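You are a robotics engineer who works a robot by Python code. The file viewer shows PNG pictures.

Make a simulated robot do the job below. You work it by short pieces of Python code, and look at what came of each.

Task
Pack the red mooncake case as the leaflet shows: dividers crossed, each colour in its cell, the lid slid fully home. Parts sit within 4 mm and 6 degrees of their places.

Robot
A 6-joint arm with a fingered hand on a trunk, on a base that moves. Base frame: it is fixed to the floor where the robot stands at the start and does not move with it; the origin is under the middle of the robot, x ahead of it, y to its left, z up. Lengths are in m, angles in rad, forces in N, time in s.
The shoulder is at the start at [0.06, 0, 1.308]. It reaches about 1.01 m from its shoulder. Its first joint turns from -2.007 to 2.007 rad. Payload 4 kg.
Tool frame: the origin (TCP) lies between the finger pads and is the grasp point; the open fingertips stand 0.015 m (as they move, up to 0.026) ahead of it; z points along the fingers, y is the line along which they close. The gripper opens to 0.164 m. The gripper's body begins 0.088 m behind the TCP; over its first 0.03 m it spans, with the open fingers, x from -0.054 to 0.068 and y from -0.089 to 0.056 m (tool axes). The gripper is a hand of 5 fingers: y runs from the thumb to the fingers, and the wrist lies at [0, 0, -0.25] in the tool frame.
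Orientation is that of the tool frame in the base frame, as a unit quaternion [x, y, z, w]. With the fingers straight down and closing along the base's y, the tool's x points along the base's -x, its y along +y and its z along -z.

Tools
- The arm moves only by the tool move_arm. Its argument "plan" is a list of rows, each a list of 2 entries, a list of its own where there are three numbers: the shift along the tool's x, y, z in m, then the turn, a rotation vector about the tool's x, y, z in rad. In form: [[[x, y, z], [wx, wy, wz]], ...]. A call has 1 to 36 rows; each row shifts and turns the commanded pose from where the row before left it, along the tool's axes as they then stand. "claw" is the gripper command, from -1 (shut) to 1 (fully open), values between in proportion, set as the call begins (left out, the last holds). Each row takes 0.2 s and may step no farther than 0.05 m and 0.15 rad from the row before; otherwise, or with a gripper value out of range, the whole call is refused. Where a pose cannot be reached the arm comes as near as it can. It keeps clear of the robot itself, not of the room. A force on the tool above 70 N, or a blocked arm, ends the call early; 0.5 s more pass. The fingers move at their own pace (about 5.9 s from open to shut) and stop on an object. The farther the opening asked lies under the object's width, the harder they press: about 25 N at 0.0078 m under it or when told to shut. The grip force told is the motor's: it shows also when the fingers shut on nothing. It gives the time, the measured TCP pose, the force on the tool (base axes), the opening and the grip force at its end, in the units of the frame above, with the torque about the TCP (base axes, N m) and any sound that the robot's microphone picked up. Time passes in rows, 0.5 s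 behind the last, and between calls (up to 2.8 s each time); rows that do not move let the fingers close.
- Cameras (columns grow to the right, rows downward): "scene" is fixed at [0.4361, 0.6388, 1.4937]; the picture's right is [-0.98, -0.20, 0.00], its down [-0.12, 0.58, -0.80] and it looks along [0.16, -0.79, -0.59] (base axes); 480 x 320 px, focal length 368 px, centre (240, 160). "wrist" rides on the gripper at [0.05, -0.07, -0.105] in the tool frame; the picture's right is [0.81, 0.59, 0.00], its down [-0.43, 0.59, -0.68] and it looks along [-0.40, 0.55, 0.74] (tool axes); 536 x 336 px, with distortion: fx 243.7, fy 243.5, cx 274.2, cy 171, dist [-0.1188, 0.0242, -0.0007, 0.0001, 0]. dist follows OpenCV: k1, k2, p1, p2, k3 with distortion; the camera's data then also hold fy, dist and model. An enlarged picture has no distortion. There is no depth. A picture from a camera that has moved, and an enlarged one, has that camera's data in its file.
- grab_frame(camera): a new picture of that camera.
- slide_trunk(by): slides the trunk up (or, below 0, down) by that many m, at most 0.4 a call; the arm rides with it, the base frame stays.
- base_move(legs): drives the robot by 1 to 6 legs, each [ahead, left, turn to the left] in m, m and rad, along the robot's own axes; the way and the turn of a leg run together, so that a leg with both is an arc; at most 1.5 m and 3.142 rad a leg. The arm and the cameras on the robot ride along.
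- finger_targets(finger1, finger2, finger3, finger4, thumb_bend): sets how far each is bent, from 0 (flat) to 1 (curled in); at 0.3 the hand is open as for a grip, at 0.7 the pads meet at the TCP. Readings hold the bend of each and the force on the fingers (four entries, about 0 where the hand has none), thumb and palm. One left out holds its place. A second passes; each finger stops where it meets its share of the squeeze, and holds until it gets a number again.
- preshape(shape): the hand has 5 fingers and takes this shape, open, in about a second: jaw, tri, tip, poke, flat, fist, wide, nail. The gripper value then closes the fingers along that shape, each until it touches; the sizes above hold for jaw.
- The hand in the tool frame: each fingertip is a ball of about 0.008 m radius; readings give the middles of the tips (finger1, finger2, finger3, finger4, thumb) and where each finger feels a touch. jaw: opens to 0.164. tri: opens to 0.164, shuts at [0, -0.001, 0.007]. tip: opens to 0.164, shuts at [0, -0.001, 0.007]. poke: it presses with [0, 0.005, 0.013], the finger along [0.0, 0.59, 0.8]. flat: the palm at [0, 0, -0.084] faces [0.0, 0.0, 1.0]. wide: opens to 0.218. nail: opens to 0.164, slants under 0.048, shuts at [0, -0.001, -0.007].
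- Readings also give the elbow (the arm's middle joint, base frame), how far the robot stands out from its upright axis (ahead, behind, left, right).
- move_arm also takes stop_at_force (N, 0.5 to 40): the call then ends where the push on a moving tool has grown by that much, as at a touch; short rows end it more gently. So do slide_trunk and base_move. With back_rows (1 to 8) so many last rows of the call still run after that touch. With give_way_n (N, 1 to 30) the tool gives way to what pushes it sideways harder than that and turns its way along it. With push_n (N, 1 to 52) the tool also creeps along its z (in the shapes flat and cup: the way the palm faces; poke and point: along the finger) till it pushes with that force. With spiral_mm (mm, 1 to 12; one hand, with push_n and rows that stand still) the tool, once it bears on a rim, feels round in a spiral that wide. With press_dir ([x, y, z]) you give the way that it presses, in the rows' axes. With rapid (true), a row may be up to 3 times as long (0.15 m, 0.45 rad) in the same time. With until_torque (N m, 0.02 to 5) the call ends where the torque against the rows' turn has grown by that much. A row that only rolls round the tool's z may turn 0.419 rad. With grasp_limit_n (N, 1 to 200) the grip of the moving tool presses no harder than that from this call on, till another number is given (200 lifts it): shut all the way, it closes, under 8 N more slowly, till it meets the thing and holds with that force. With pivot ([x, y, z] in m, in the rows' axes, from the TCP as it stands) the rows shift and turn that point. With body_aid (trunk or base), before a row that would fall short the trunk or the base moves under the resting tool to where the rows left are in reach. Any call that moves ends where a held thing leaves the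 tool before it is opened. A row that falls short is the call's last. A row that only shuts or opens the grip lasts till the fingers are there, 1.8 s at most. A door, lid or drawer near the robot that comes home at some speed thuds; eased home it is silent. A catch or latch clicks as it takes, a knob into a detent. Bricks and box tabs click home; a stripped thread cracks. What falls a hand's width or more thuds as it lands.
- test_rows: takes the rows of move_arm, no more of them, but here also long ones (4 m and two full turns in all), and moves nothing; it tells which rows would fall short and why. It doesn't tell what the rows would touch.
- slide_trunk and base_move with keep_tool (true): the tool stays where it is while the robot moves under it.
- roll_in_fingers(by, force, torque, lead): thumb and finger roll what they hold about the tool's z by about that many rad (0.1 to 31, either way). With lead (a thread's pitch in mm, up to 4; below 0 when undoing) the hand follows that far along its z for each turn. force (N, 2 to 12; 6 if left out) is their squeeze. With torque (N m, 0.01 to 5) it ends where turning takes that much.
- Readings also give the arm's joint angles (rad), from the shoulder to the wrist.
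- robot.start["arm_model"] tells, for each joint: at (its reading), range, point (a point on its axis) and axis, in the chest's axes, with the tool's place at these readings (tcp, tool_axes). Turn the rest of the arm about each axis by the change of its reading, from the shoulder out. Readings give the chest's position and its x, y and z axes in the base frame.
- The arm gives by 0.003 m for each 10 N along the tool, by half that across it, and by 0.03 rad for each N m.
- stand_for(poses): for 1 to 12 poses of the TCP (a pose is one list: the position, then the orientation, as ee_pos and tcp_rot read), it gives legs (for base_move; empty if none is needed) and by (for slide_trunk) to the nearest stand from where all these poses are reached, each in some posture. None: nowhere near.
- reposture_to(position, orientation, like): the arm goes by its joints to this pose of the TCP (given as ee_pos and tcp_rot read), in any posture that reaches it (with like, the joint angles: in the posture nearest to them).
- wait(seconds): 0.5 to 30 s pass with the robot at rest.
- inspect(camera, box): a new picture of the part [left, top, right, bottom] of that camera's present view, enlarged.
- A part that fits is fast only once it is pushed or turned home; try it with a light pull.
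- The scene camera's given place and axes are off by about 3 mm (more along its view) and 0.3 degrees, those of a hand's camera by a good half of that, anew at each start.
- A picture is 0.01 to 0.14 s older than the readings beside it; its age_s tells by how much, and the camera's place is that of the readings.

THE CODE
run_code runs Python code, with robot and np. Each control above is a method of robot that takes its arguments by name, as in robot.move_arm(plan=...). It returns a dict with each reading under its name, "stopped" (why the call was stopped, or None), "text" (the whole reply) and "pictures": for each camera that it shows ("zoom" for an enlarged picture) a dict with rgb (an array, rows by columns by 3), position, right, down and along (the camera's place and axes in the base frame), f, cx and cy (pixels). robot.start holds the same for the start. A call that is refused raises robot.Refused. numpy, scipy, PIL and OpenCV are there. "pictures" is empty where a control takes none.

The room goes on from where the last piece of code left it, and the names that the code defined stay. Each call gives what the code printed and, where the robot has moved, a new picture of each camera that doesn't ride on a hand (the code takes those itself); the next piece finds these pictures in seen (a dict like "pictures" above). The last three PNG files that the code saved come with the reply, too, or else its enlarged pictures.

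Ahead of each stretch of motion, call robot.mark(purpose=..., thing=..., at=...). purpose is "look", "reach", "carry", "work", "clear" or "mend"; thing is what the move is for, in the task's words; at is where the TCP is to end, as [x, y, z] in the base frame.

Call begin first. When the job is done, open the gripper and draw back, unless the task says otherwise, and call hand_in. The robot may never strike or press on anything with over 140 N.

Request:
begin()

```text
The code runs in /workdir/runs/start0.
time: 0.0
ee_pos: [0.2947, -0.4262, 1.1515]
tcp_rot: [0.0, 1.0, 0.0, 0.0]
force: [0.0, 0.4, 0.3]
ft_torque: [0.0, 0.01, 0.02]
finger_gap: 0.1639
finger_force: 0.0
shape: jaw
bend: [0.3, 0.3, 0.3, 0.3, 0.3]
finger forces: [0.0, 0.0, 0.0, 0.0, 0.0, 0.0]
fingertips: [[0.0855, -0.0283, 0.007], [0.0532, 0.073, 0.0069], [-0.0539, 0.0738, 0.0071], [-0.0842, -0.0288, 0.0067], [-0.0004, -0.0893, 0.0077]]
joint angles: [1.066, 0.326, 0.0, 1.936, 0.0, 0.88, -2.637]
elbow: [0.1297, -0.1296, 1.6299]
trunk travel left (down, up): [-0.836, 0.154]
robot x, y, heading: [-0.0006, -0.0027, 0.001]
stands out: [0.392, 0.308, 0.308, 0.525]
chest position: [-0.0001, -0.0003, 1.3073]
chest axes: [[1.0, 0.0, -0.0005], [0.0, 1.0, 0.0006], [0.0005, -0.0006, 1.0]]
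at 0 s; pictures: scene
```

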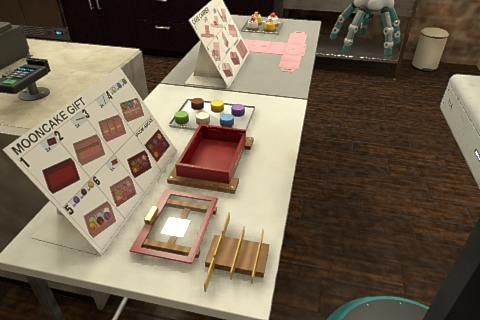

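```python
from PIL import Image
import json
print({k:v for k,v in robot.start.items() if k not in('pictures',)})
def sv(p,name,scale=1):
    im=Image.fromarray(p['rgb'])
    if scale!=1: im=im.resize((int(im.width*scale),int(im.height*scale)),Image.LANCZOS)
    im.save(name)
r=robot.inspect(camera='scene',box=[0,60,190,260])
print(r['text']); z=r['pictures']['zoom']; print({k:v for k,v in z.items() if k!='rgb'}, z['rgb'].shape)
sv(z,'a.png')
r=robot.inspect(camera='scene',box=[150,85,280,200]); z2=r['pictures']['zoom']; sv(z2,'b.png')
r=robot.inspect(camera='scene',box=[120,180,290,300]); z3=r['pictures']['zoom']; sv(z3,'c.png')
```

```text
{'stopped': None, 'text': 'time: 0.0\nee_pos: [0.2947, -0.4262, 1.1515]\ntcp_rot: [0.0, 1.0, 0.0, 0.0]\nforce: [0.0, 0.4, 0.3]\nft_torque: [0.0, 0.01, 0.02]\nfinger_gap: 0.1639\nfinger_force: 0.0\nshape: jaw\nbend: [0.3, 0.3, 0.3, 0.3, 0.3]\nfinger forces: [0.0, 0.0, 0.0, 0.0, 0.0, 0.0]\nfingertips: [[0.0855, -0.0283, 0.007], [0.0532, 0.073, 0.0069], [-0.0539, 0.0738, 0.0071], [-0.0842, -0.0288, 0.0067], [-0.0004, -0.0893, 0.0077]]\njoint angles: [1.066, 0.326, 0.0, 1.936, 0.0, 0.88, -2.637]\nelbow: [0.1297, -0.1296, 1.6299]\ntrunk travel left (down, up): [-0.836, 0.154]\nrobot x, y, heading: [-0.0006, -0.0027, 0.001]\nstands out: [0.392, 0.308, 0.308, 0.525]\nchest position: [-0.0001, -0.0003, 1.3073]\nchest axes: [[1.0, 0.0, -0.0005], [0.0, 1.0, 0.0006], [0.0005, -0.0006, 1.0]]', 'time': 0.0, 'ee_pos': [0.2947, -0.4262, 1.1515], 'tcp_rot': [0.0, 1.0, 0.0, 0.0], 'force': [0.0, 0.4, 0.3], 'ft_torque': [0.0, 0.01, 0.02], 'finger_gap': 0.1639, 'finger_force': 0.0, 'shape': 'jaw', 'bend': [0.3, 0.3, 0.3, 0.3, 0.3], 'finger forces': [0.0, 0.0, 0.0, 0.0, 0.0, 0.0], 'fingertips': [[0.0855, -0.0283, 0.007], [0.0532, 0.073, 0.0069], [-0.0539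, 0.0738, 0.0071], [-0.0842, -0.0288, 0.0067], [-0.0004, -0.0893, 0.0077]], 'joint angles': [1.066, 0.326, 0.0, 1.936, 0.0, 0.88, -2.637], 'elbow': [0.1297, -0.1296, 1.6299], 'trunk travel left (down, up)': [-0.836, 0.154], 'robot x, y, heading': [-0.0006, -0.0027, 0.001], 'stands out': [0.392, 0.308, 0.308, 0.525], 'chest position': [-0.0001, -0.0003, 1.3073], 'chest axes': [[1.0, 0.0, -0.0005], [0.0, 1.0, 0.0006], [0.0005, -0.0006, 1.0]], 'arm_model': {'at': [1.0664, 0.32585, 0.0, 1.93522, -0.00017, 0.88052, -2.63702], 'range': [[-1.95477, 1.95477], [-0.31416, 2.70526], [0.0, 0.0], [0.03491, 2.56563], [-2.86234, 2.86234], [-1.41372, 1.41372], [-3.00197, 3.00197]], 'point': [[0.0594, 0.0008, -0.0996], [0.0594, 0.0008, 0.0004], [0.0757, -0.0288, 0.1006], [0.1316, -0.1301, 0.3222], [0.1919, -0.2392, 0.27], [0.2944, -0.4248, 0.0951], [0.2944, -0.4249, 0.0251]], 'axis': [[0.0005, -0.0006, -1.0], [0.8754, 0.4834, 0.0001], [0.0, 0.0, 0.0], [0.8754, 0.4834, 0.0001], [0.373, -0.6754, -0.6362], [0.8754, 0.4834, 0.0], [0.0004, -0.0007, -1.0]], 'slides': [False, False, False, False, False, False, False], 'tcp': [0.2945, -0.425, -0.1549], 'tool_axes': [[-1.0, 0.0, -0.0004], [0.0, 1.0, -0.0007], [0.0004, -0.0007, -1.0]]}}
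1.60 times; it has an f, cx and cy of its own
{'position': array([0.4361, 0.6388, 1.4937]), 'right': array([-0.98  , -0.1992,  0.    ]), 'down': array([-0.1182,  0.5816, -0.8049]), 'along': array([ 0.1604, -0.7887, -0.5935]), 'f': 588.7, 'cx': 384.0, 'cy': 160.0, 'age_s': 0.039} (320, 480, 3)
at 0 s; pictures: a.png, b.png, c.png
```

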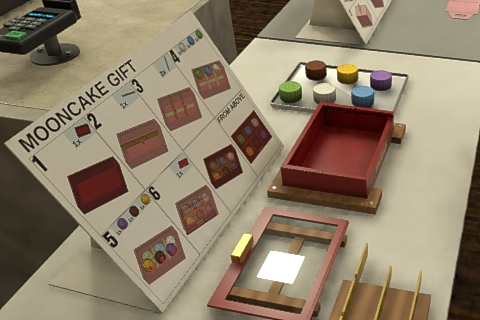

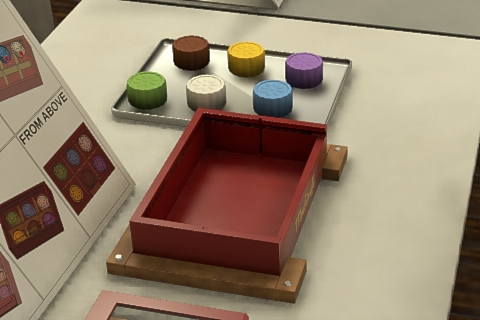

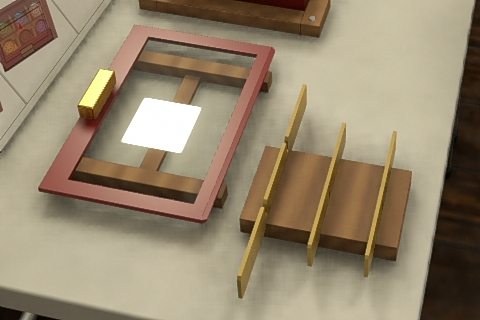

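```python
def zoom(box,name,cam='scene',scale=2):
    r=robot.inspect(camera=cam,box=box); z=r['pictures']['zoom']; sv(z,name,scale); return z
za=zoom([25,120,115,180+20],'a.png')
zb=zoom([80,70,170,150],'b.png')
zc=zoom([105,115,185,185],'c.png')
```

```text
at 0 s; pictures: a.png, b.png, c.png
```

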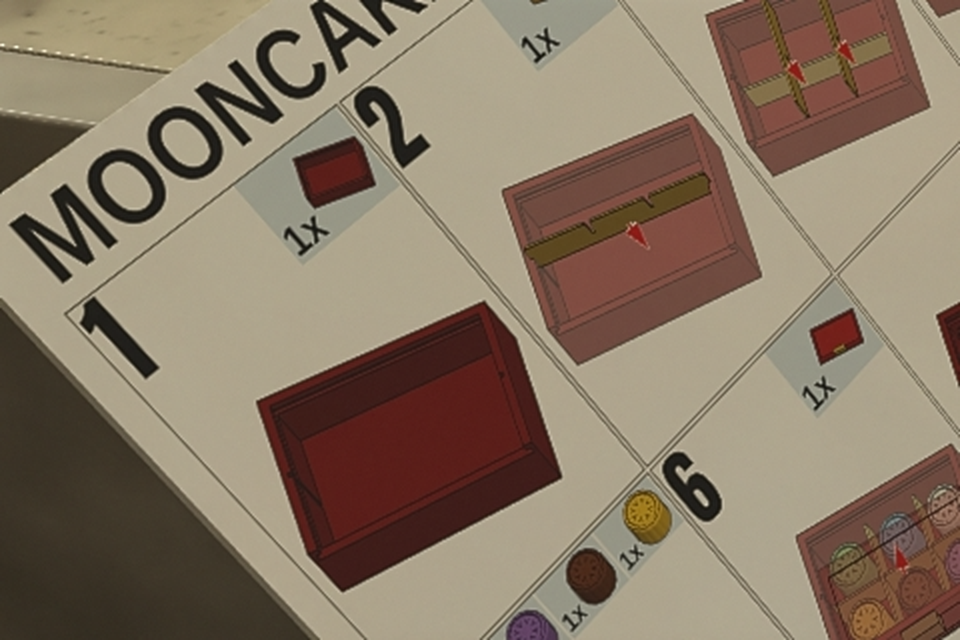

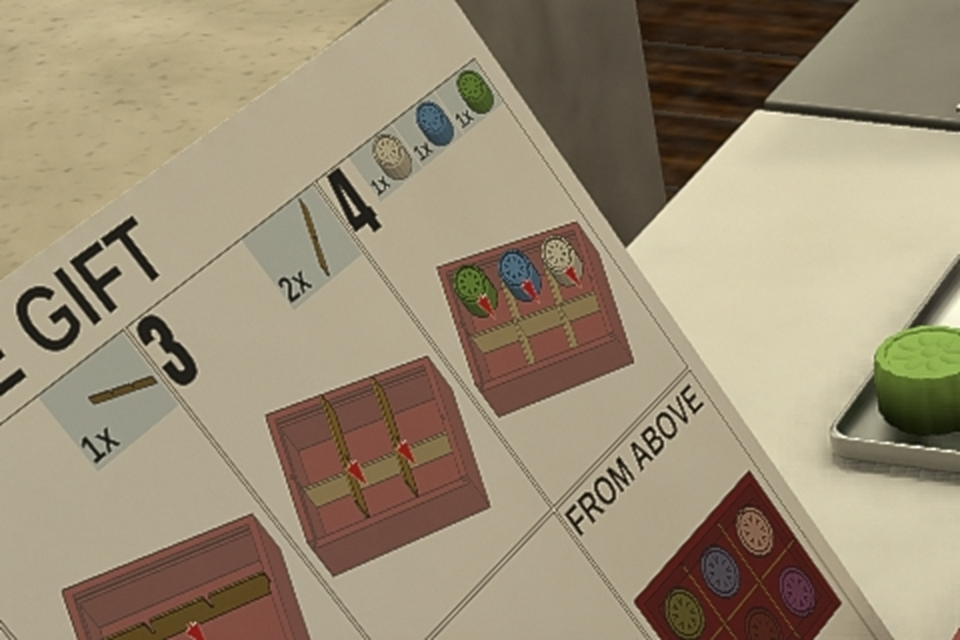

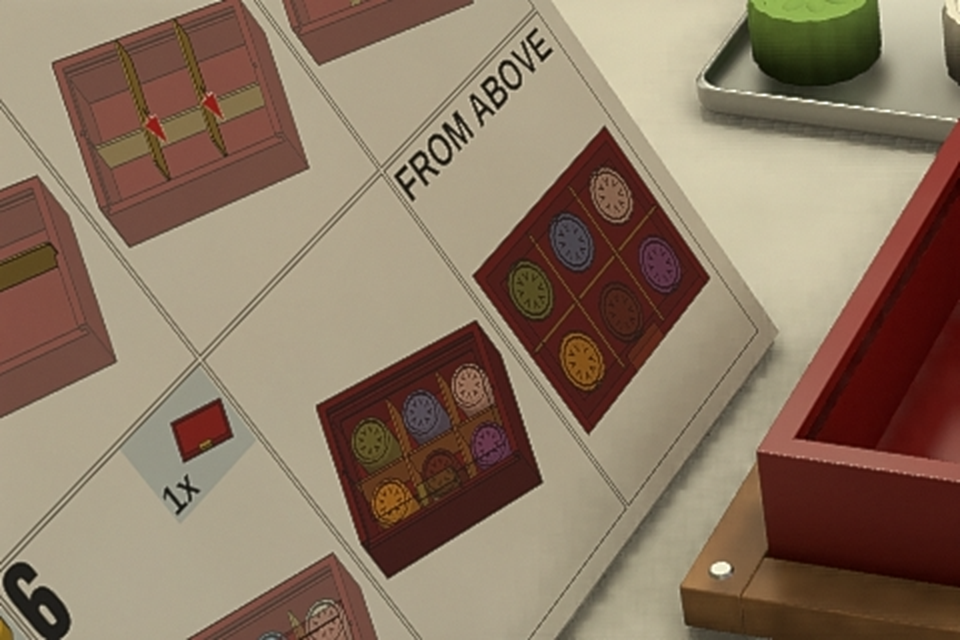

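```python
za=zoom([65,160,155,240],'a.png')
zb=zoom([165,120,265,195],'b.png')
zc=zoom([190,205,280,295],'c.png')
```

```text
at 0 s; pictures: a.png, b.png, c.png
```

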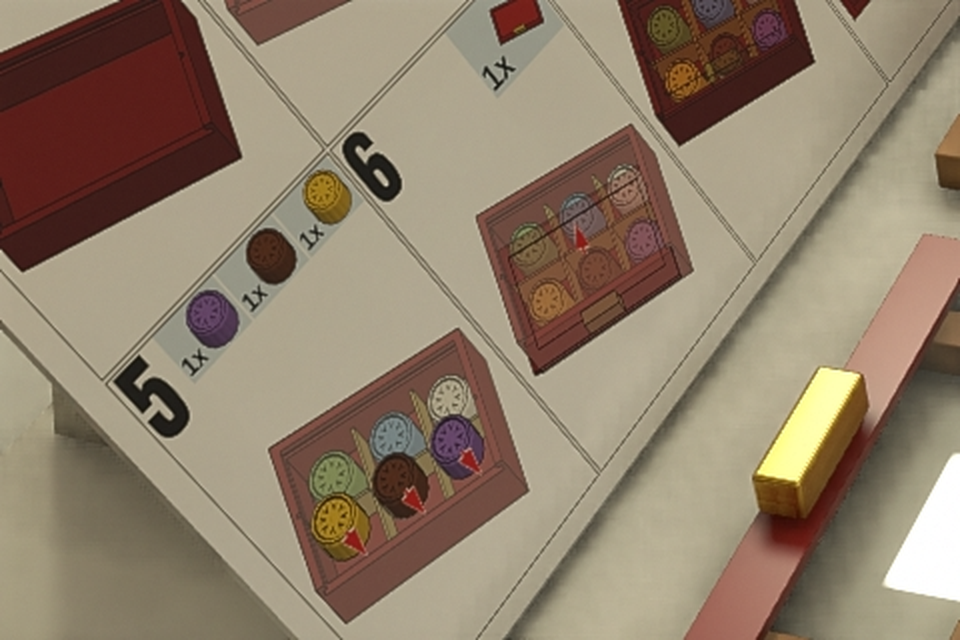

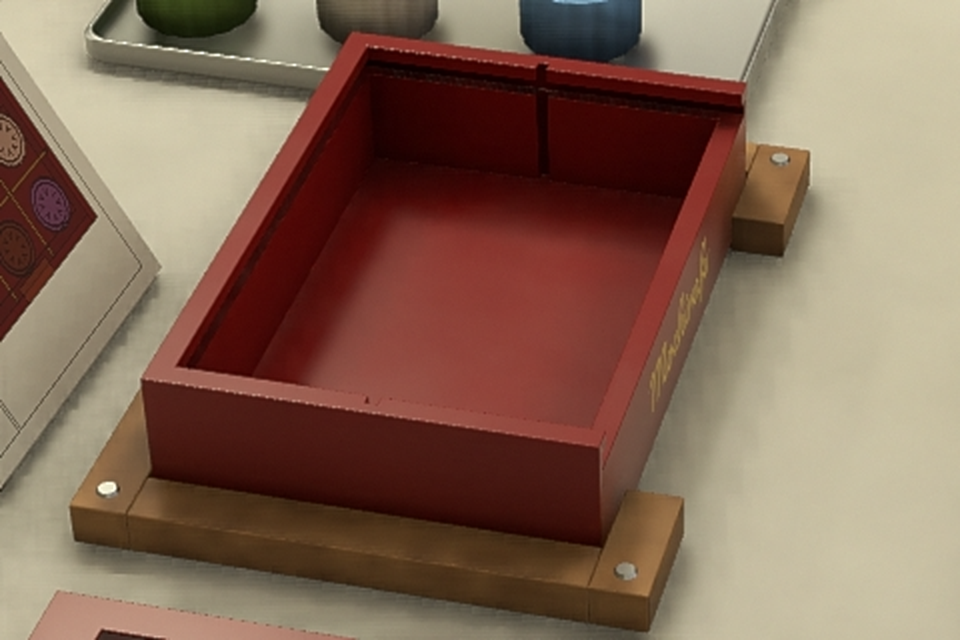

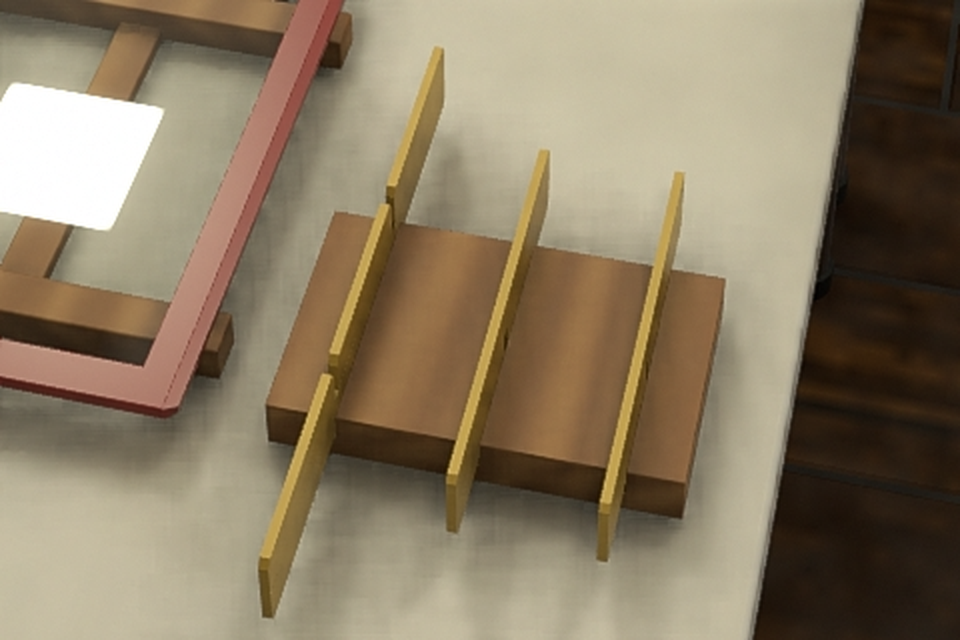

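```python
r=robot.grab_frame(camera='wrist'); print(r['text']); w0=r['pictures']['wrist']; print({k:v for k,v in w0.items() if k!='rgb'})
sv(w0,'a.png',2)
s0=robot.grab_frame(camera='scene')['pictures']['scene']; sv(s0,'b.png',3)
print({k:v for k,v in s0.items() if k!='rgb'})
```

```text
taken
{'position': array([ 0.2453, -0.4962,  1.2559]), 'right': array([-0.809 ,  0.5878, -0.0017]), 'down': array([0.4316, 0.596 , 0.6771]), 'along': array([ 0.399 ,  0.547 , -0.7359]), 'f': 243.7, 'cx': 274.2, 'cy': 171.0, 'fy': 243.5, 'dist': array([-1.188e-01,  2.420e-02, -7.000e-04,  1.000e-04,  0.000e+00]), 'model': 'radial', 'age_s': 0.028}
{'position': array([0.4361, 0.6388, 1.4937]), 'right': array([-0.98  , -0.1992,  0.    ]), 'down': array([-0.1182,  0.5816, -0.8049]), 'along': array([ 0.1604, -0.7887, -0.5935]), 'f': 368.0, 'cx': 240.0, 'cy': 160.0, 'age_s': 0.039}
at 0 s; pictures: a.png, b.png
```

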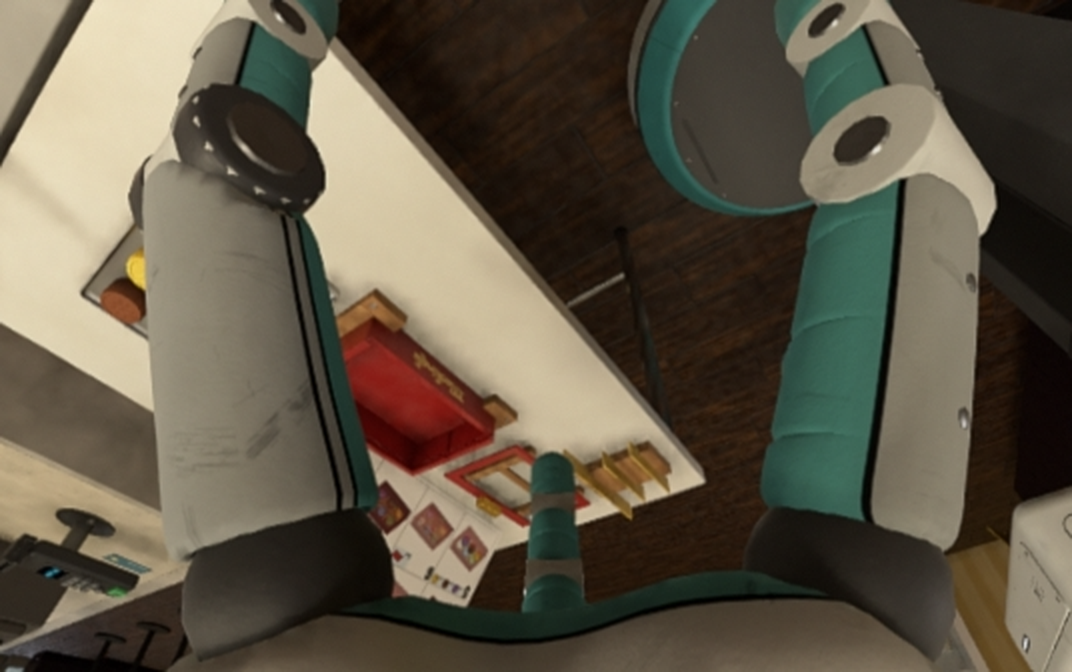

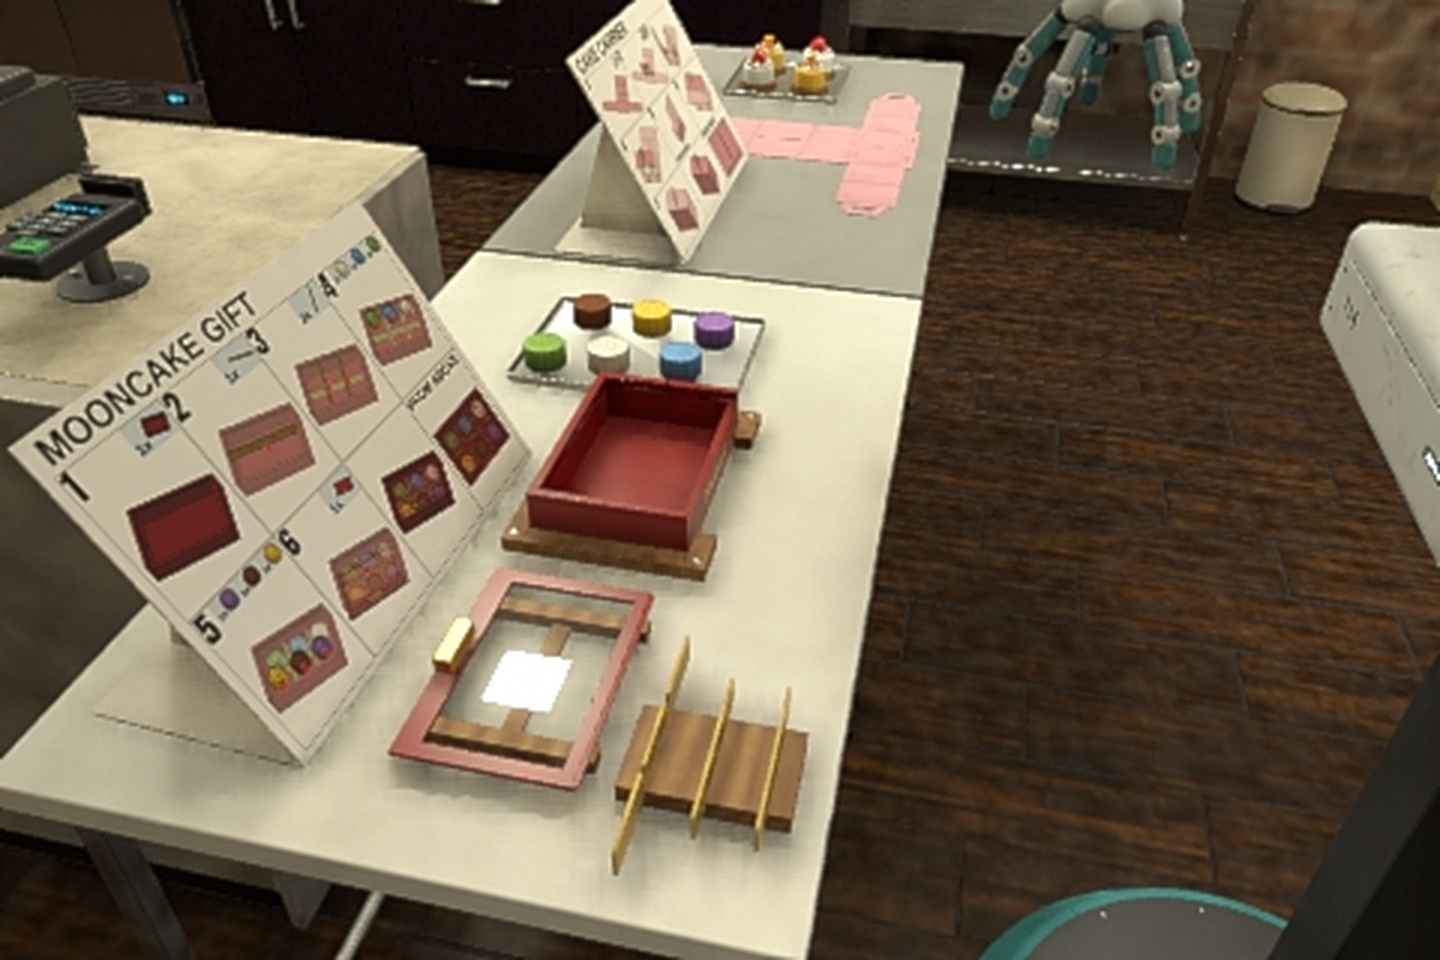

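```python
import cv2
from scipy.spatial.transform import Rotation as Rot
def ray(p,u,v):
    if 'dist' in p and p.get('dist') is not None:
        K=np.array([[p['f'],0,p['cx']],[0,p.get('fy',p['f']),p['cy']],[0,0,1]])
        x,y=cv2.undistortPoints(np.array([[[u,v]]],float),K,np.array(p['dist'],float))[0,0]
    else:
        x=(u-p['cx'])/p['f']; y=(v-p['cy'])/p.get('fy',p['f'])
    d=np.array(p['right'])*x+np.array(p['down'])*y+np.array(p['along'])
    return np.array(p['position'],float), d/np.linalg.norm(d)
def onz(p,u,v,z):
    o,d=ray(p,u,v); return o+d*(z-o[2])/d[2]
def tri(*obs):
    A=np.zeros((3,3));b=np.zeros(3);rs=[]
    for p,u,v in obs:
        o,d=ray(p,u,v); M=np.eye(3)-np.outer(d,d);A+=M;b+=M@o;rs.append((o,M))
    X=np.linalg.solve(A,b)
    return X,[np.linalg.norm(M@(X-o)) for o,M in rs]
def proj(p,X):
    X=np.atleast_2d(X)-np.array(p['position'])
    c=np.stack([X@np.array(p['right']),X@np.array(p['down']),X@np.array(p['along'])],1)
    x=c[:,0]/c[:,2];y=c[:,1]/c[:,2]
    if p.get('dist') is not None:
        k1,k2,p1,p2,k3=p['dist'];r2=x*x+y*y;g=1+k1*r2+k2*r2**2+k3*r2**3
        x,y=x*g+2*p1*x*y+p2*(r2+2*x*x), y*g+p1*(r2+2*y*y)+2*p2*x*y
    return np.stack([p['f']*x+p['cx'],p.get('fy',p['f'])*y+p['cy']],1)
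np.set_printoptions(precision=4,suppress=True)
S_case=zb; S_div=zc
W_case=zoom([160,140,280,245],'a.png','wrist')
W_div=zoom([270,205,360,270],'b.png','wrist')
for p in (S_case,S_div,W_case,W_div): print({k:v for k,v in p.items() if k!='rgb'},p['rgb'].shape)
```

```text
{'position': array([0.4361, 0.6388, 1.4937]), 'right': array([-0.98  , -0.1992,  0.    ]), 'down': array([-0.1182,  0.5816, -0.8049]), 'along': array([ 0.1604, -0.7887, -0.5935]), 'f': 1570.0, 'cx': 346.7, 'cy': 170.7, 'age_s': 0.039} (320, 480, 3)
{'position': array([0.4361, 0.6388, 1.4937]), 'right': array([-0.98  , -0.1992,  0.    ]), 'down': array([-0.1182,  0.5816, -0.8049]), 'along': array([ 0.1604, -0.7887, -0.5935]), 'f': 1308.3, 'cx': 257.8, 'cy': -160.0, 'age_s': 0.039} (320, 480, 3)
{'position': array([ 0.2453, -0.4962,  1.2559]), 'right': array([-0.809 ,  0.5878, -0.0017]), 'down': array([0.4316, 0.596 , 0.6771]), 'along': array([ 0.399 ,  0.547 , -0.7359]), 'f': 742.6, 'cx': 439.9, 'cy': 97.0, 'age_s': 0.028} (332, 536, 3)
{'position': array([ 0.2453, -0.4962,  1.2559]), 'right': array([-0.809 ,  0.5878, -0.0017]), 'down': array([0.4316, 0.596 , 0.6771]), 'along': array([ 0.399 ,  0.547 , -0.7359]), 'f': 1178.2, 'cx': 63.2, 'cy': -165.3, 'age_s': 0.028} (332, 536, 3)
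at 0 s; pictures: a.png, b.png
```

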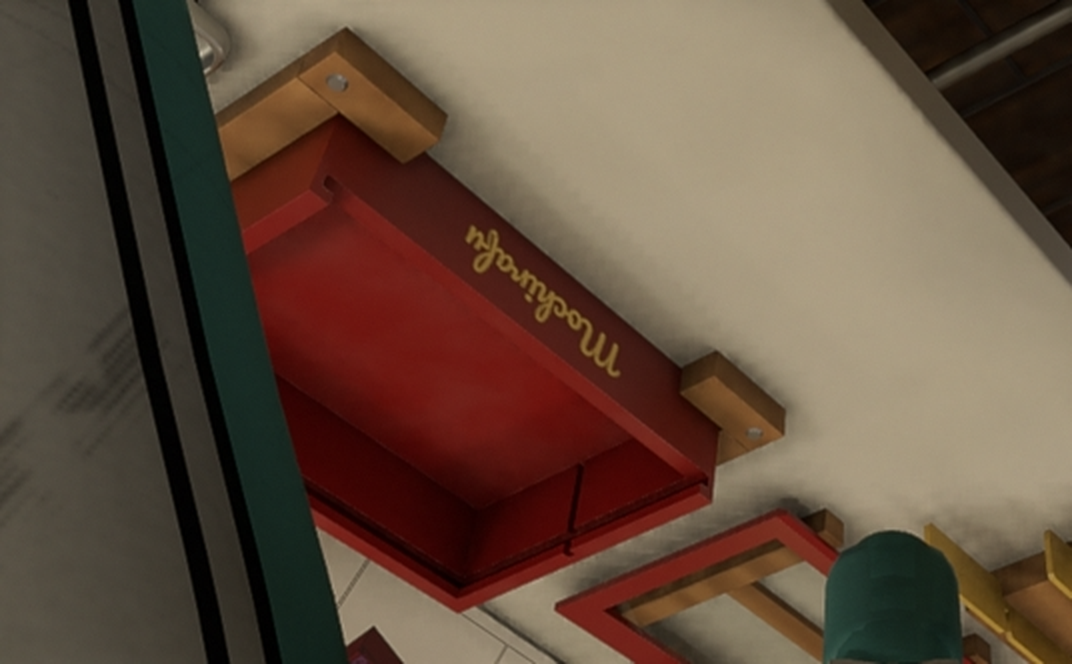

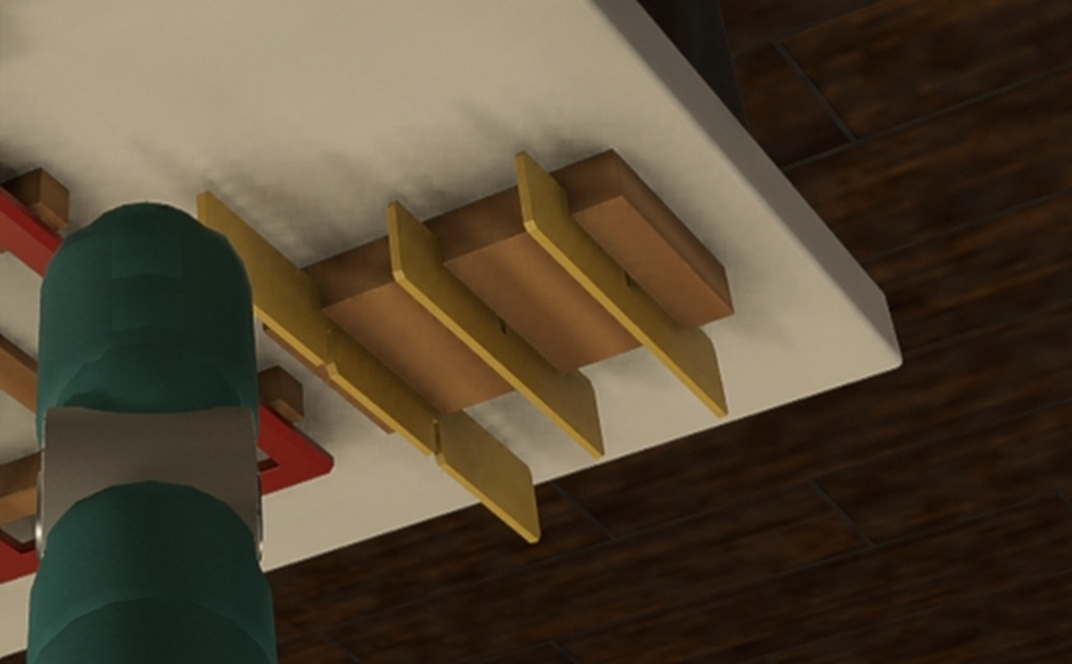

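```python
def T(name,a,pa,b,pb,s=2):
    X,e=tri((a,pa[0]/s,pa[1]/s),(b,pb[0]/s,pb[1]/s)); print(name,X,np.round(e,4)); return X
T('screw near',S_case,(625,571),W_case,(755,434))
T('screw far',S_case,(780,159),W_case,(337,83))
T('c++',S_case,(142,379),W_case,(458,612))
T('c-+',S_case,(600,447),W_case,(712,501))
T('c--',S_case,(745,83),W_case,(312,191))
T('slot+',S_case,(368,399),W_case,(568,553))
T('s1+',S_div,(604,507),W_div,(724,415))
T('s1-',S_div,(679,174),W_div,(530,227))
T('s2+',S_div,(453,477),W_div,(600,457))
T('s2-',S_div,(544,152),W_div,(398,275))
T('L+',S_div,(265,561),W_div,(534,541))
T('Ln1',S_div,(332,368),W_div,(437,456))
T('Ln2',S_div,(388,198),W_div,(328,365))
T('rack top -+',S_div,(686,483),W_div,(733,313))
T('rack top --',S_div,(725,279),W_div,(622,193))
T('lid -+',S_div,(173,408),W_div,(331,467))
T('lid +-',S_case,(58,591),W_case,(556,607))
```

```text
screw near [ 0.606  -0.1013  0.8403] [0.0036 0.0036]
screw far [ 0.5997 -0.3446  0.8414] [0.004 0.004]
c++ [ 0.7689 -0.1167  0.8801] [0.0038 0.0038]
c-+ [ 0.6164 -0.1135  0.8794] [0.0036 0.0036]
c-- [ 0.6113 -0.3326  0.8806] [0.0042 0.0042]
slot+ [ 0.6941 -0.1213  0.8798] [0.0041 0.0041]
s1+ [0.5009 0.1805 0.8569] [0.0028 0.0028]
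s1- [0.4991 0.05   0.8574] [0.0027 0.0027]
s2+ [0.5457 0.1798 0.8576] [0.0026 0.0026]
s2- [0.5441 0.0493 0.8572] [0.0028 0.0028]
L+ [0.5916 0.2177 0.8575] [0.0024 0.0024]
Ln1 [0.5899 0.1487 0.8571] [0.0028 0.0028]
Ln2 [0.5891 0.0797 0.8574] [0.0032 0.0032]
rack top -+ [0.4808 0.1545 0.8394] [0.0023 0.0023]
rack top -- [0.4794 0.0751 0.8394] [0.003 0.003]
lid -+ [0.6378 0.1603 0.8406] [0.0027 0.0027]
lid +- [ 0.7774 -0.0526  0.8424] [0.0044 0.0044]
at 0 s; pictures: none, as the robot has not moved
```

```python
S_hand0=zoom([325,0,415,60],'a.png')
S_cakes=zoom([168,85,258,145],'b.png')
S_lid=zoom([120,185,230,268],'c.png')
```

```text
at 0 s; pictures: a.png, b.png, c.png
```

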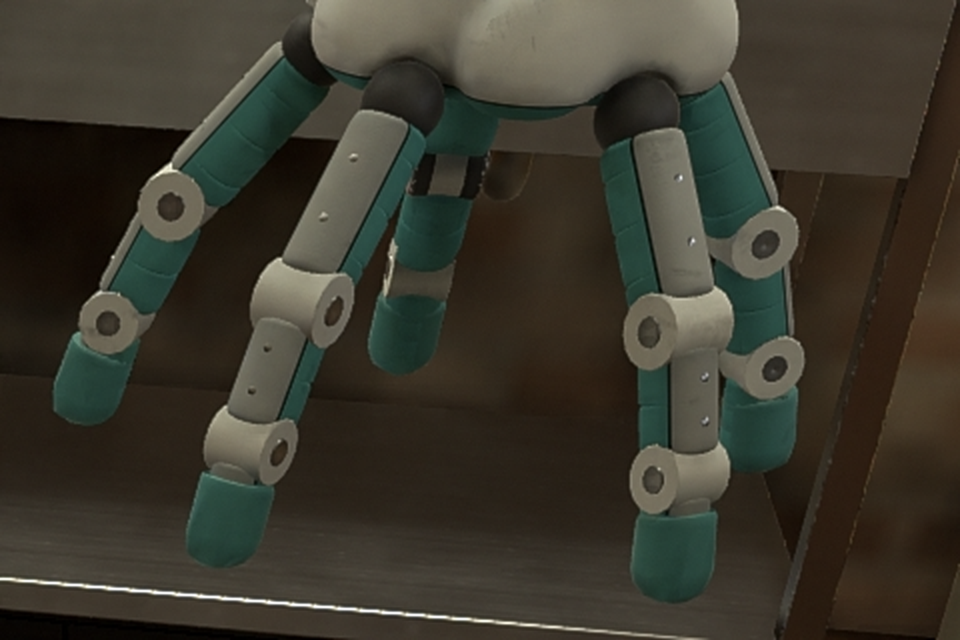

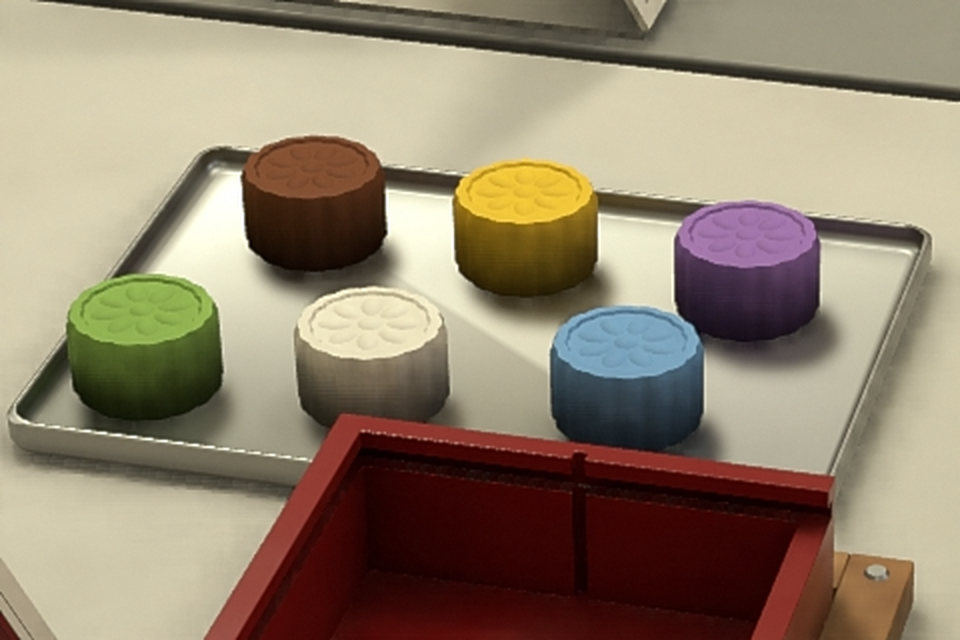

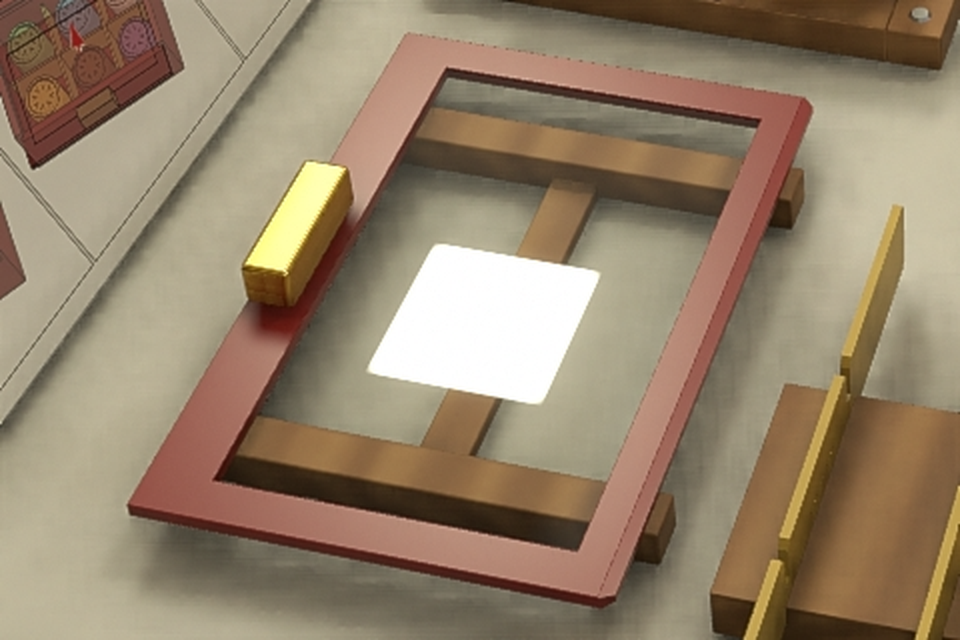

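```python
def P(name,p,uv,z,s=2):
    X=onz(p,uv[0]/s,uv[1]/s,z); print(name,X); return X
def hgt(p,X,uv,s=2):
    # z of point vertically below X that projects nearest uv
    zs=np.linspace(X[2]-0.08,X[2]+0.08,1601); q=proj(p,np.c_[np.full_like(zs,X[0]),np.full_like(zs,X[1]),zs])*s
    d=np.linalg.norm(q-np.array(uv),axis=1); i=d.argmin(); return zs[i],d[i]
cak={'brown':(314,167),'yellow':(525,191),'purple':(747,234),'green':(143,309),'white':(371,322),'blue':(627,342)}
for k,v in cak.items(): P(k,S_cakes,v,0.852)
a=P('yl',S_cakes,(453,196),0.85);b=P('yr',S_cakes,(598,196),0.85);print(np.linalg.norm(a-b))
a=P('yfront',S_cakes,(526,225),0.852);print(hgt(S_cakes,a,(527,295)))
a=P('c++',S_case,(142,379),0.88);b=P('c-+',S_case,(600,447),0.88);c=P('c--',S_case,(745,83),0.88);d=P('c+-',S_case,(352,32),0.88)
print(np.linalg.norm(a-b),np.linalg.norm(b-c),np.linalg.norm(c-d),np.linalg.norm(d-a))
a=P('inner +-',S_cakes,(362,432),0.88); print(hgt(S_cakes,a,(369,571)))
a=P('slot-',S_cakes,(579,453),0.88); print(hgt(S_cakes,a,(581,594)))
a=P('slot+',S_case,(368,401),0.88)
a=P('L+',S_div,(265,561),0.8573);print(hgt(S_div,a,(268,617)))
a=P('L-',S_div,(439,48),0.8573)
a=P('s2+',S_div,(453,477),0.8573);print(hgt(S_div,a,(453,531)))
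for n,uv in dict(a=(128,505),b=(407,33),c=(806,98),d=(607,598)).items(): P('lid'+n,S_lid,uv,0.841)
for n,uv in dict(a=(243,266),b=(305,161),c=(348,166),d=(288,272)).items(): P('h'+n,S_lid,uv,0.859)
P('hbot',S_lid,(289,307),0.841);P('hbot',S_lid,(248,301),0.841)
R0=Rot.from_quat(robot.start['tcp_rot']).as_matrix()
tips=np.array(robot.start['ee_pos'])+np.array(robot.start['fingertips'])@R0.T
print(proj(S_hand0,tips)*2)
print(proj(w0,tips)*2)
```

```text
brown [ 0.8413 -0.5506  0.852 ]
yellow [ 0.7639 -0.5479  0.852 ]
purple [ 0.6816 -0.5326  0.852 ]
green [ 0.8674 -0.4416  0.852 ]
white [ 0.7909 -0.4483  0.852 ]
blue [ 0.7051 -0.4523  0.852 ]
yl [ 0.7887 -0.543   0.85  ]
yr [ 0.7391 -0.5531  0.85  ]
0.05063682009685546
yfront [ 0.7574 -0.5238  0.852 ]
(np.float64(0.8248), np.float64(1.542078278547934))
c++ [ 0.773 -0.121  0.88 ]
c-+ [ 0.6196 -0.116   0.88  ]
c-- [ 0.6154 -0.3387  0.88  ]
c+- [ 0.7686 -0.3451  0.88  ]
0.1534377975513721 0.22278837625340003 0.1533753502101133 0.22409656054899518
inner +- [ 0.7593 -0.3357  0.88  ]
(np.float64(0.8301000000000001), np.float64(2.5687909663637467))
slot- [ 0.6923 -0.337   0.88  ]
(np.float64(0.8296), np.float64(2.3715541148881827))
slot+ [ 0.6979 -0.1243  0.88  ]
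L+ [0.594  0.2164 0.8573]
(np.float64(0.8309), np.float64(1.9995984852857147))
L- [0.5914 0.0075 0.8573]
s2+ [0.5483 0.1784 0.8573]
(np.float64(0.8318), np.float64(0.9945346536018349))
lida [0.7874 0.1557 0.841 ]
lidb [ 0.7828 -0.0581  0.841 ]
lidc [ 0.6377 -0.0533  0.841 ]
lidd [0.641  0.1597 0.841 ]
ha [0.7836 0.075  0.859 ]
hb [0.783  0.0271 0.859 ]
hc [0.7685 0.0265 0.859 ]
hd [0.769  0.0746 0.859 ]
hbot [0.7722 0.0728 0.841 ]
hbot [0.7858 0.0729 0.841 ]
[[765.561  460.6013]
 [683.7442 588.7115]
 [233.4099 559.3812]
 [107.2047 416.6314]
 [412.3678 369.9909]]
[[814.2662  15.7283]
 [807.6103 366.2957]
 [551.1436 472.9314]
 [297.9013 362.8164]
 [297.4566  20.3996]]
at 0 s; pictures: none, as the robot has not moved
```

```python
def Rdown(psi_deg):
    a=np.radians(psi_deg); y=np.array([np.cos(a),np.sin(a),0]); z=np.array([0,0,-1.]); return np.stack([np.cross(y,z),y,z],1)
def q_of(R): return [float(x) for x in Rot.from_matrix(R).as_quat()]
poses=[([0.50,0.114,0.858],0),([0.592,0.114,0.93],0),([0.695,-0.23,0.855],0),([0.695,-0.265,0.855],-90),
([0.841,-0.551,0.86],0),([0.841,-0.551,0.94],0),([0.867,-0.442,0.86],-135),([0.867,-0.442,0.94],-135),
([0.776,0.05,0.858],0),([0.776,0.05,0.93],0),([0.465,-0.225,0.89],180),([0.63,-0.23,0.89],180)]
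r=robot.stand_for(poses=[list(p)+q_of(Rdown(a)) for p,a in poses]); print(r['text'])
am=robot.start['arm_model']
def fk(q):
    R=np.eye(3);t=np.zeros(3);pts=[]
    for i in range(7):
        ax=np.array(am['axis'][i]);p=np.array(am['point'][i])
        pts.append(R@p+t)
        if np.linalg.norm(ax)<0.5: continue
        Ri=Rot.from_rotvec(ax/np.linalg.norm(ax)*(q[i]-am['at'][i])).as_matrix()
        t=t+R@(p-Ri@p);R=R@Ri
    return R@np.array(am['tcp'])+t,R@np.array(am['tool_axes']).T,pts
from scipy.optimize import least_squares
def ik(p,R,chest):
    p=np.array(p)-chest; az=np.arctan2(p[1],p[0]-0.06); psi=np.arctan2(R[1,1],R[0,1])
    q0=np.array([-az,0.7,0,1.5,0,0.9,(az-psi+np.pi)%(2*np.pi)-np.pi])
    def f(q):
        a,B,_=fk(q); return np.r_[a-p,0.3*Rot.from_matrix(B@R.T).as_rotvec(),q[2]]
    s=least_squares(f,q0); return s.x,np.linalg.norm(s.fun)
for ch in ([0.12,-0.27,1.2],[0.13,-0.30,1.22],[0.12,-0.3,1.16]):
    print(ch)
    for p,a in poses:
        q,e=ik(p,Rdown(a),np.array(ch)); print(p,a,np.round(q,2),round(e,4))
for n,uv in dict(tabc=(807,960),tabfar=(921,298),leafA=(304,763),leafB=(533,455)).items(): P(n,s0,uv,0.821,3)
```

```text
legs: [[0.3, -0.3, 0.0]]
by: 0.1
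[0.12, -0.27, 1.2]
[0.5, 0.114, 0.858] 0 [-0.87  0.73 -0.    1.89  0.    0.52  0.87] 0.0
[0.592, 0.114, 0.93] 0 [-0.75  0.7  -0.    1.68  0.    0.76  0.75] 0.0
[0.695, -0.23, 0.855] 0 [-0.08  0.76 -0.    1.83  0.    0.55  0.07] 0.0
[0.695, -0.265, 0.855] -90 [-0.01  0.76  0.    1.83  0.    0.55  1.58] 0.0
[0.841, -0.551, 0.86] 0 [ 0.4   1.25 -0.    0.83  0.    1.06 -0.4 ] 0.0
[0.841, -0.551, 0.94] 0 [ 0.4   1.12  0.    0.87  0.    1.15 -0.4 ] 0.0
[0.867, -0.442, 0.86] -135 [0.25 1.21 0.   0.91 0.   1.02 2.11] 0.0
[0.867, -0.442, 0.94] -135 [ 0.25  1.08 -0.    0.95  0.    1.11  2.11] 0.0
[0.776, 0.05, 0.858] 0 [-0.49  1.11  0.    1.12  0.    0.91  0.49] 0.0
[0.776, 0.05, 0.93] 0 [-0.49  0.98  0.    1.16  0.    1.    0.49] 0.0
[0.465, -0.225, 0.89] 180 [-0.15  0.33 -0.    2.56  0.    0.25 -2.99] 0.0
[0.63, -0.23, 0.89] 180 [-0.09  0.57  0.    2.07  0.    0.5  -3.06] 0.0
[0.13, -0.3, 1.22]
[0.5, 0.114, 0.858] 0 [-0.93  0.8   0.    1.82  0.    0.53  0.92] 0.0
[0.592, 0.114, 0.93] 0 [-0.8   0.76 -0.    1.63  0.    0.75  0.8 ] 0.0
[0.695, -0.23, 0.855] 0 [-0.14  0.8   0.    1.84  0.    0.51  0.13] 0.0
[0.695, -0.265, 0.855] -90 [-0.07  0.79 -0.    1.85  0.    0.5   1.64] 0.0
[0.841, -0.551, 0.86] 0 [ 0.37  1.21  0.    0.96  0.    0.97 -0.37] 0.0
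[0.841, -0.551, 0.94] 0 [ 0.37  1.07 -0.    1.02  0.    1.05 -0.37] 0.0
[0.867, -0.442, 0.86] -135 [ 0.21  1.19 -0.    1.01  0.    0.95  2.15] 0.0
[0.867, -0.442, 0.94] -135 [0.21 1.05 0.   1.06 0.   1.04 2.15] 0.0
[0.776, 0.05, 0.858] 0 [-0.54  1.16 -0.    1.07  0.    0.91  0.54] 0.0
[0.776, 0.05, 0.93] 0 [-0.54  1.03 -0.    1.12  0.    0.99  0.54] 0.0
[0.465, -0.225, 0.89] 180 [-0.26  0.4  -0.    2.56  0.    0.18 -2.88] 0.0
[0.63, -0.23, 0.89] 180 [-0.16  0.61 -0.    2.08  0.    0.45 -2.99] 0.0
[0.12, -0.3, 1.16]
[0.5, 0.114, 0.858] 0 [-0.91  0.68  0.    1.83  0.    0.63  0.91] 0.0
[0.592, 0.114, 0.93] 0 [-0.79  0.67 -0.    1.6   0.    0.87  0.79] 0.0
[0.695, -0.23, 0.855] 0 [-0.13  0.68 -0.    1.84  0.    0.62  0.13] 0.0
[0.695, -0.265, 0.855] -90 [-0.07  0.67  0.    1.85  0.    0.62  1.64] 0.0
[0.841, -0.551, 0.86] 0 [ 0.36  1.14 -0.    0.95  0.    1.06 -0.36] 0.0
[0.841, -0.551, 0.94] 0 [ 0.36  1.02 -0.    0.95  0.    1.17 -0.36] 0.0
[0.867, -0.442, 0.86] -135 [ 0.2   1.12 -0.    0.99  0.    1.04  2.15] 0.0
[0.867, -0.442, 0.94] -135 [0.2  1.   0.   0.99 0.   1.15 2.15] 0.0
[0.776, 0.05, 0.858] 0 [-0.53  1.08  0.    1.06  0.    1.    0.53] 0.0
[0.776, 0.05, 0.93] 0 [-0.53  0.97 -0.    1.07  0.    1.1   0.53] 0.0
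[0.465, -0.225, 0.89] 180 [-0.25  0.19  0.    2.56  0.    0.39 -2.89] 0.0
[0.63, -0.23, 0.89] 180 [-0.15  0.49  0.    2.07  0.    0.59 -2.99] 0.0
tabc [0.4588 0.2456 0.821 ]
tabfar [ 0.4382 -0.7055  0.821 ]
leafA [0.8561 0.164  0.821 ]
leafB [ 0.8209 -0.2594  0.821 ]
at 0 s; pictures: scene
```

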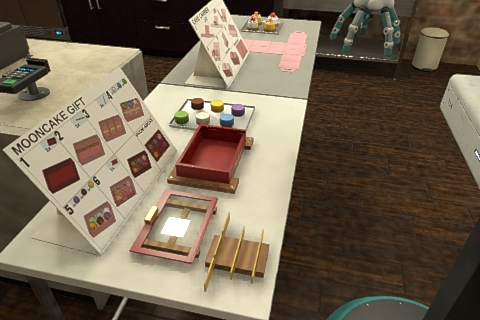

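```python
import time, pickle
def mosaic(cam,box,k):
    """sharp undistorted picture of a region, put together from enlarged pictures"""
    W,H=(480,320) if cam=='scene' else (536,336)
    f0=368. if cam=='scene' else 243.7
    tw,th=W/k,H/k
    l,t,r_,b=box
    nx=max(1,int(np.ceil((r_-l-tw)/(tw*0.88)))+1); ny=max(1,int(np.ceil((b-t-th)/(th*0.88)))+1)
    xs=np.linspace(l,r_-tw,nx) if nx>1 else [min(max((l+r_-tw)/2,0),W-tw)]
    ys=np.linspace(t,b-th,ny) if ny>1 else [min(max((t+b-th)/2,0),H-th)]
    tiles=[]
    for y in ys:
        for x in xs:
            tiles.append(robot.inspect(camera=cam,box=[int(round(x)),int(round(y)),int(round(x+tw)),int(round(y+th))])['pictures']['zoom'])
    F=f0*k
    x0=min(-p['cx']/p['f'] for p in tiles);x1=max((p['rgb'].shape[1]-p['cx'])/p['f'] for p in tiles)
    y0=min(-p['cy']/p['f'] for p in tiles);y1=max((p['rgb'].shape[0]-p['cy'])/p['f'] for p in tiles)
    w=int((x1-x0)*F);h=int((y1-y0)*F);cx=-x0*F;cy=-y0*F
    acc=np.zeros((h,w,3),np.float32);ws=np.zeros((h,w),np.float32)
    for p in tiles:
        s=F/p['f'];M=np.array([[s,0,(0.5-p['cx'])*s+cx-0.5],[0,s,(0.5-p['cy'])*s+cy-0.5]])
        hh,ww=p['rgb'].shape[:2]
        wt=np.outer(np.minimum(np.arange(hh),np.arange(hh)[::-1]).clip(0,15),np.minimum(np.arange(ww),np.arange(ww)[::-1]).clip(0,15)).astype(np.float32)
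        wt=cv2.warpAffine(wt,M,(w,h));im=cv2.warpAffine(p['rgb'].astype(np.float32),M,(w,h),flags=cv2.INTER_CUBIC,borderMode=cv2.BORDER_REPLICATE)
        acc+=im*wt[...,None];ws+=wt
    out={k_:np.array(tiles[0][k_]) for k_ in('position','right','down','along')}
    out.update(rgb=(acc/np.maximum(ws,1e-6)[...,None]).clip(0,255).astype(np.uint8),f=F,cx=cx,cy=cy,cam=cam)
    return out
t=time.time()
MS0=mosaic('scene',[120,88,280,298],6); print(time.time()-t,MS0['rgb'].shape)
MW0=mosaic('wrist',[165,135,360,270],6); print(time.time()-t,MW0['rgb'].shape)
MSh=mosaic('scene',[325,0,405,56],6)
MW0c=mosaic('wrist',[20,110,100,170],6)
sv(MS0,'a.png');sv(MW0,'b.png')
```

```text
3.4839060306549072 (1262, 966, 3)
6.140192747116089 (844, 1242, 3)
at 0 s; pictures: a.png, b.png
```

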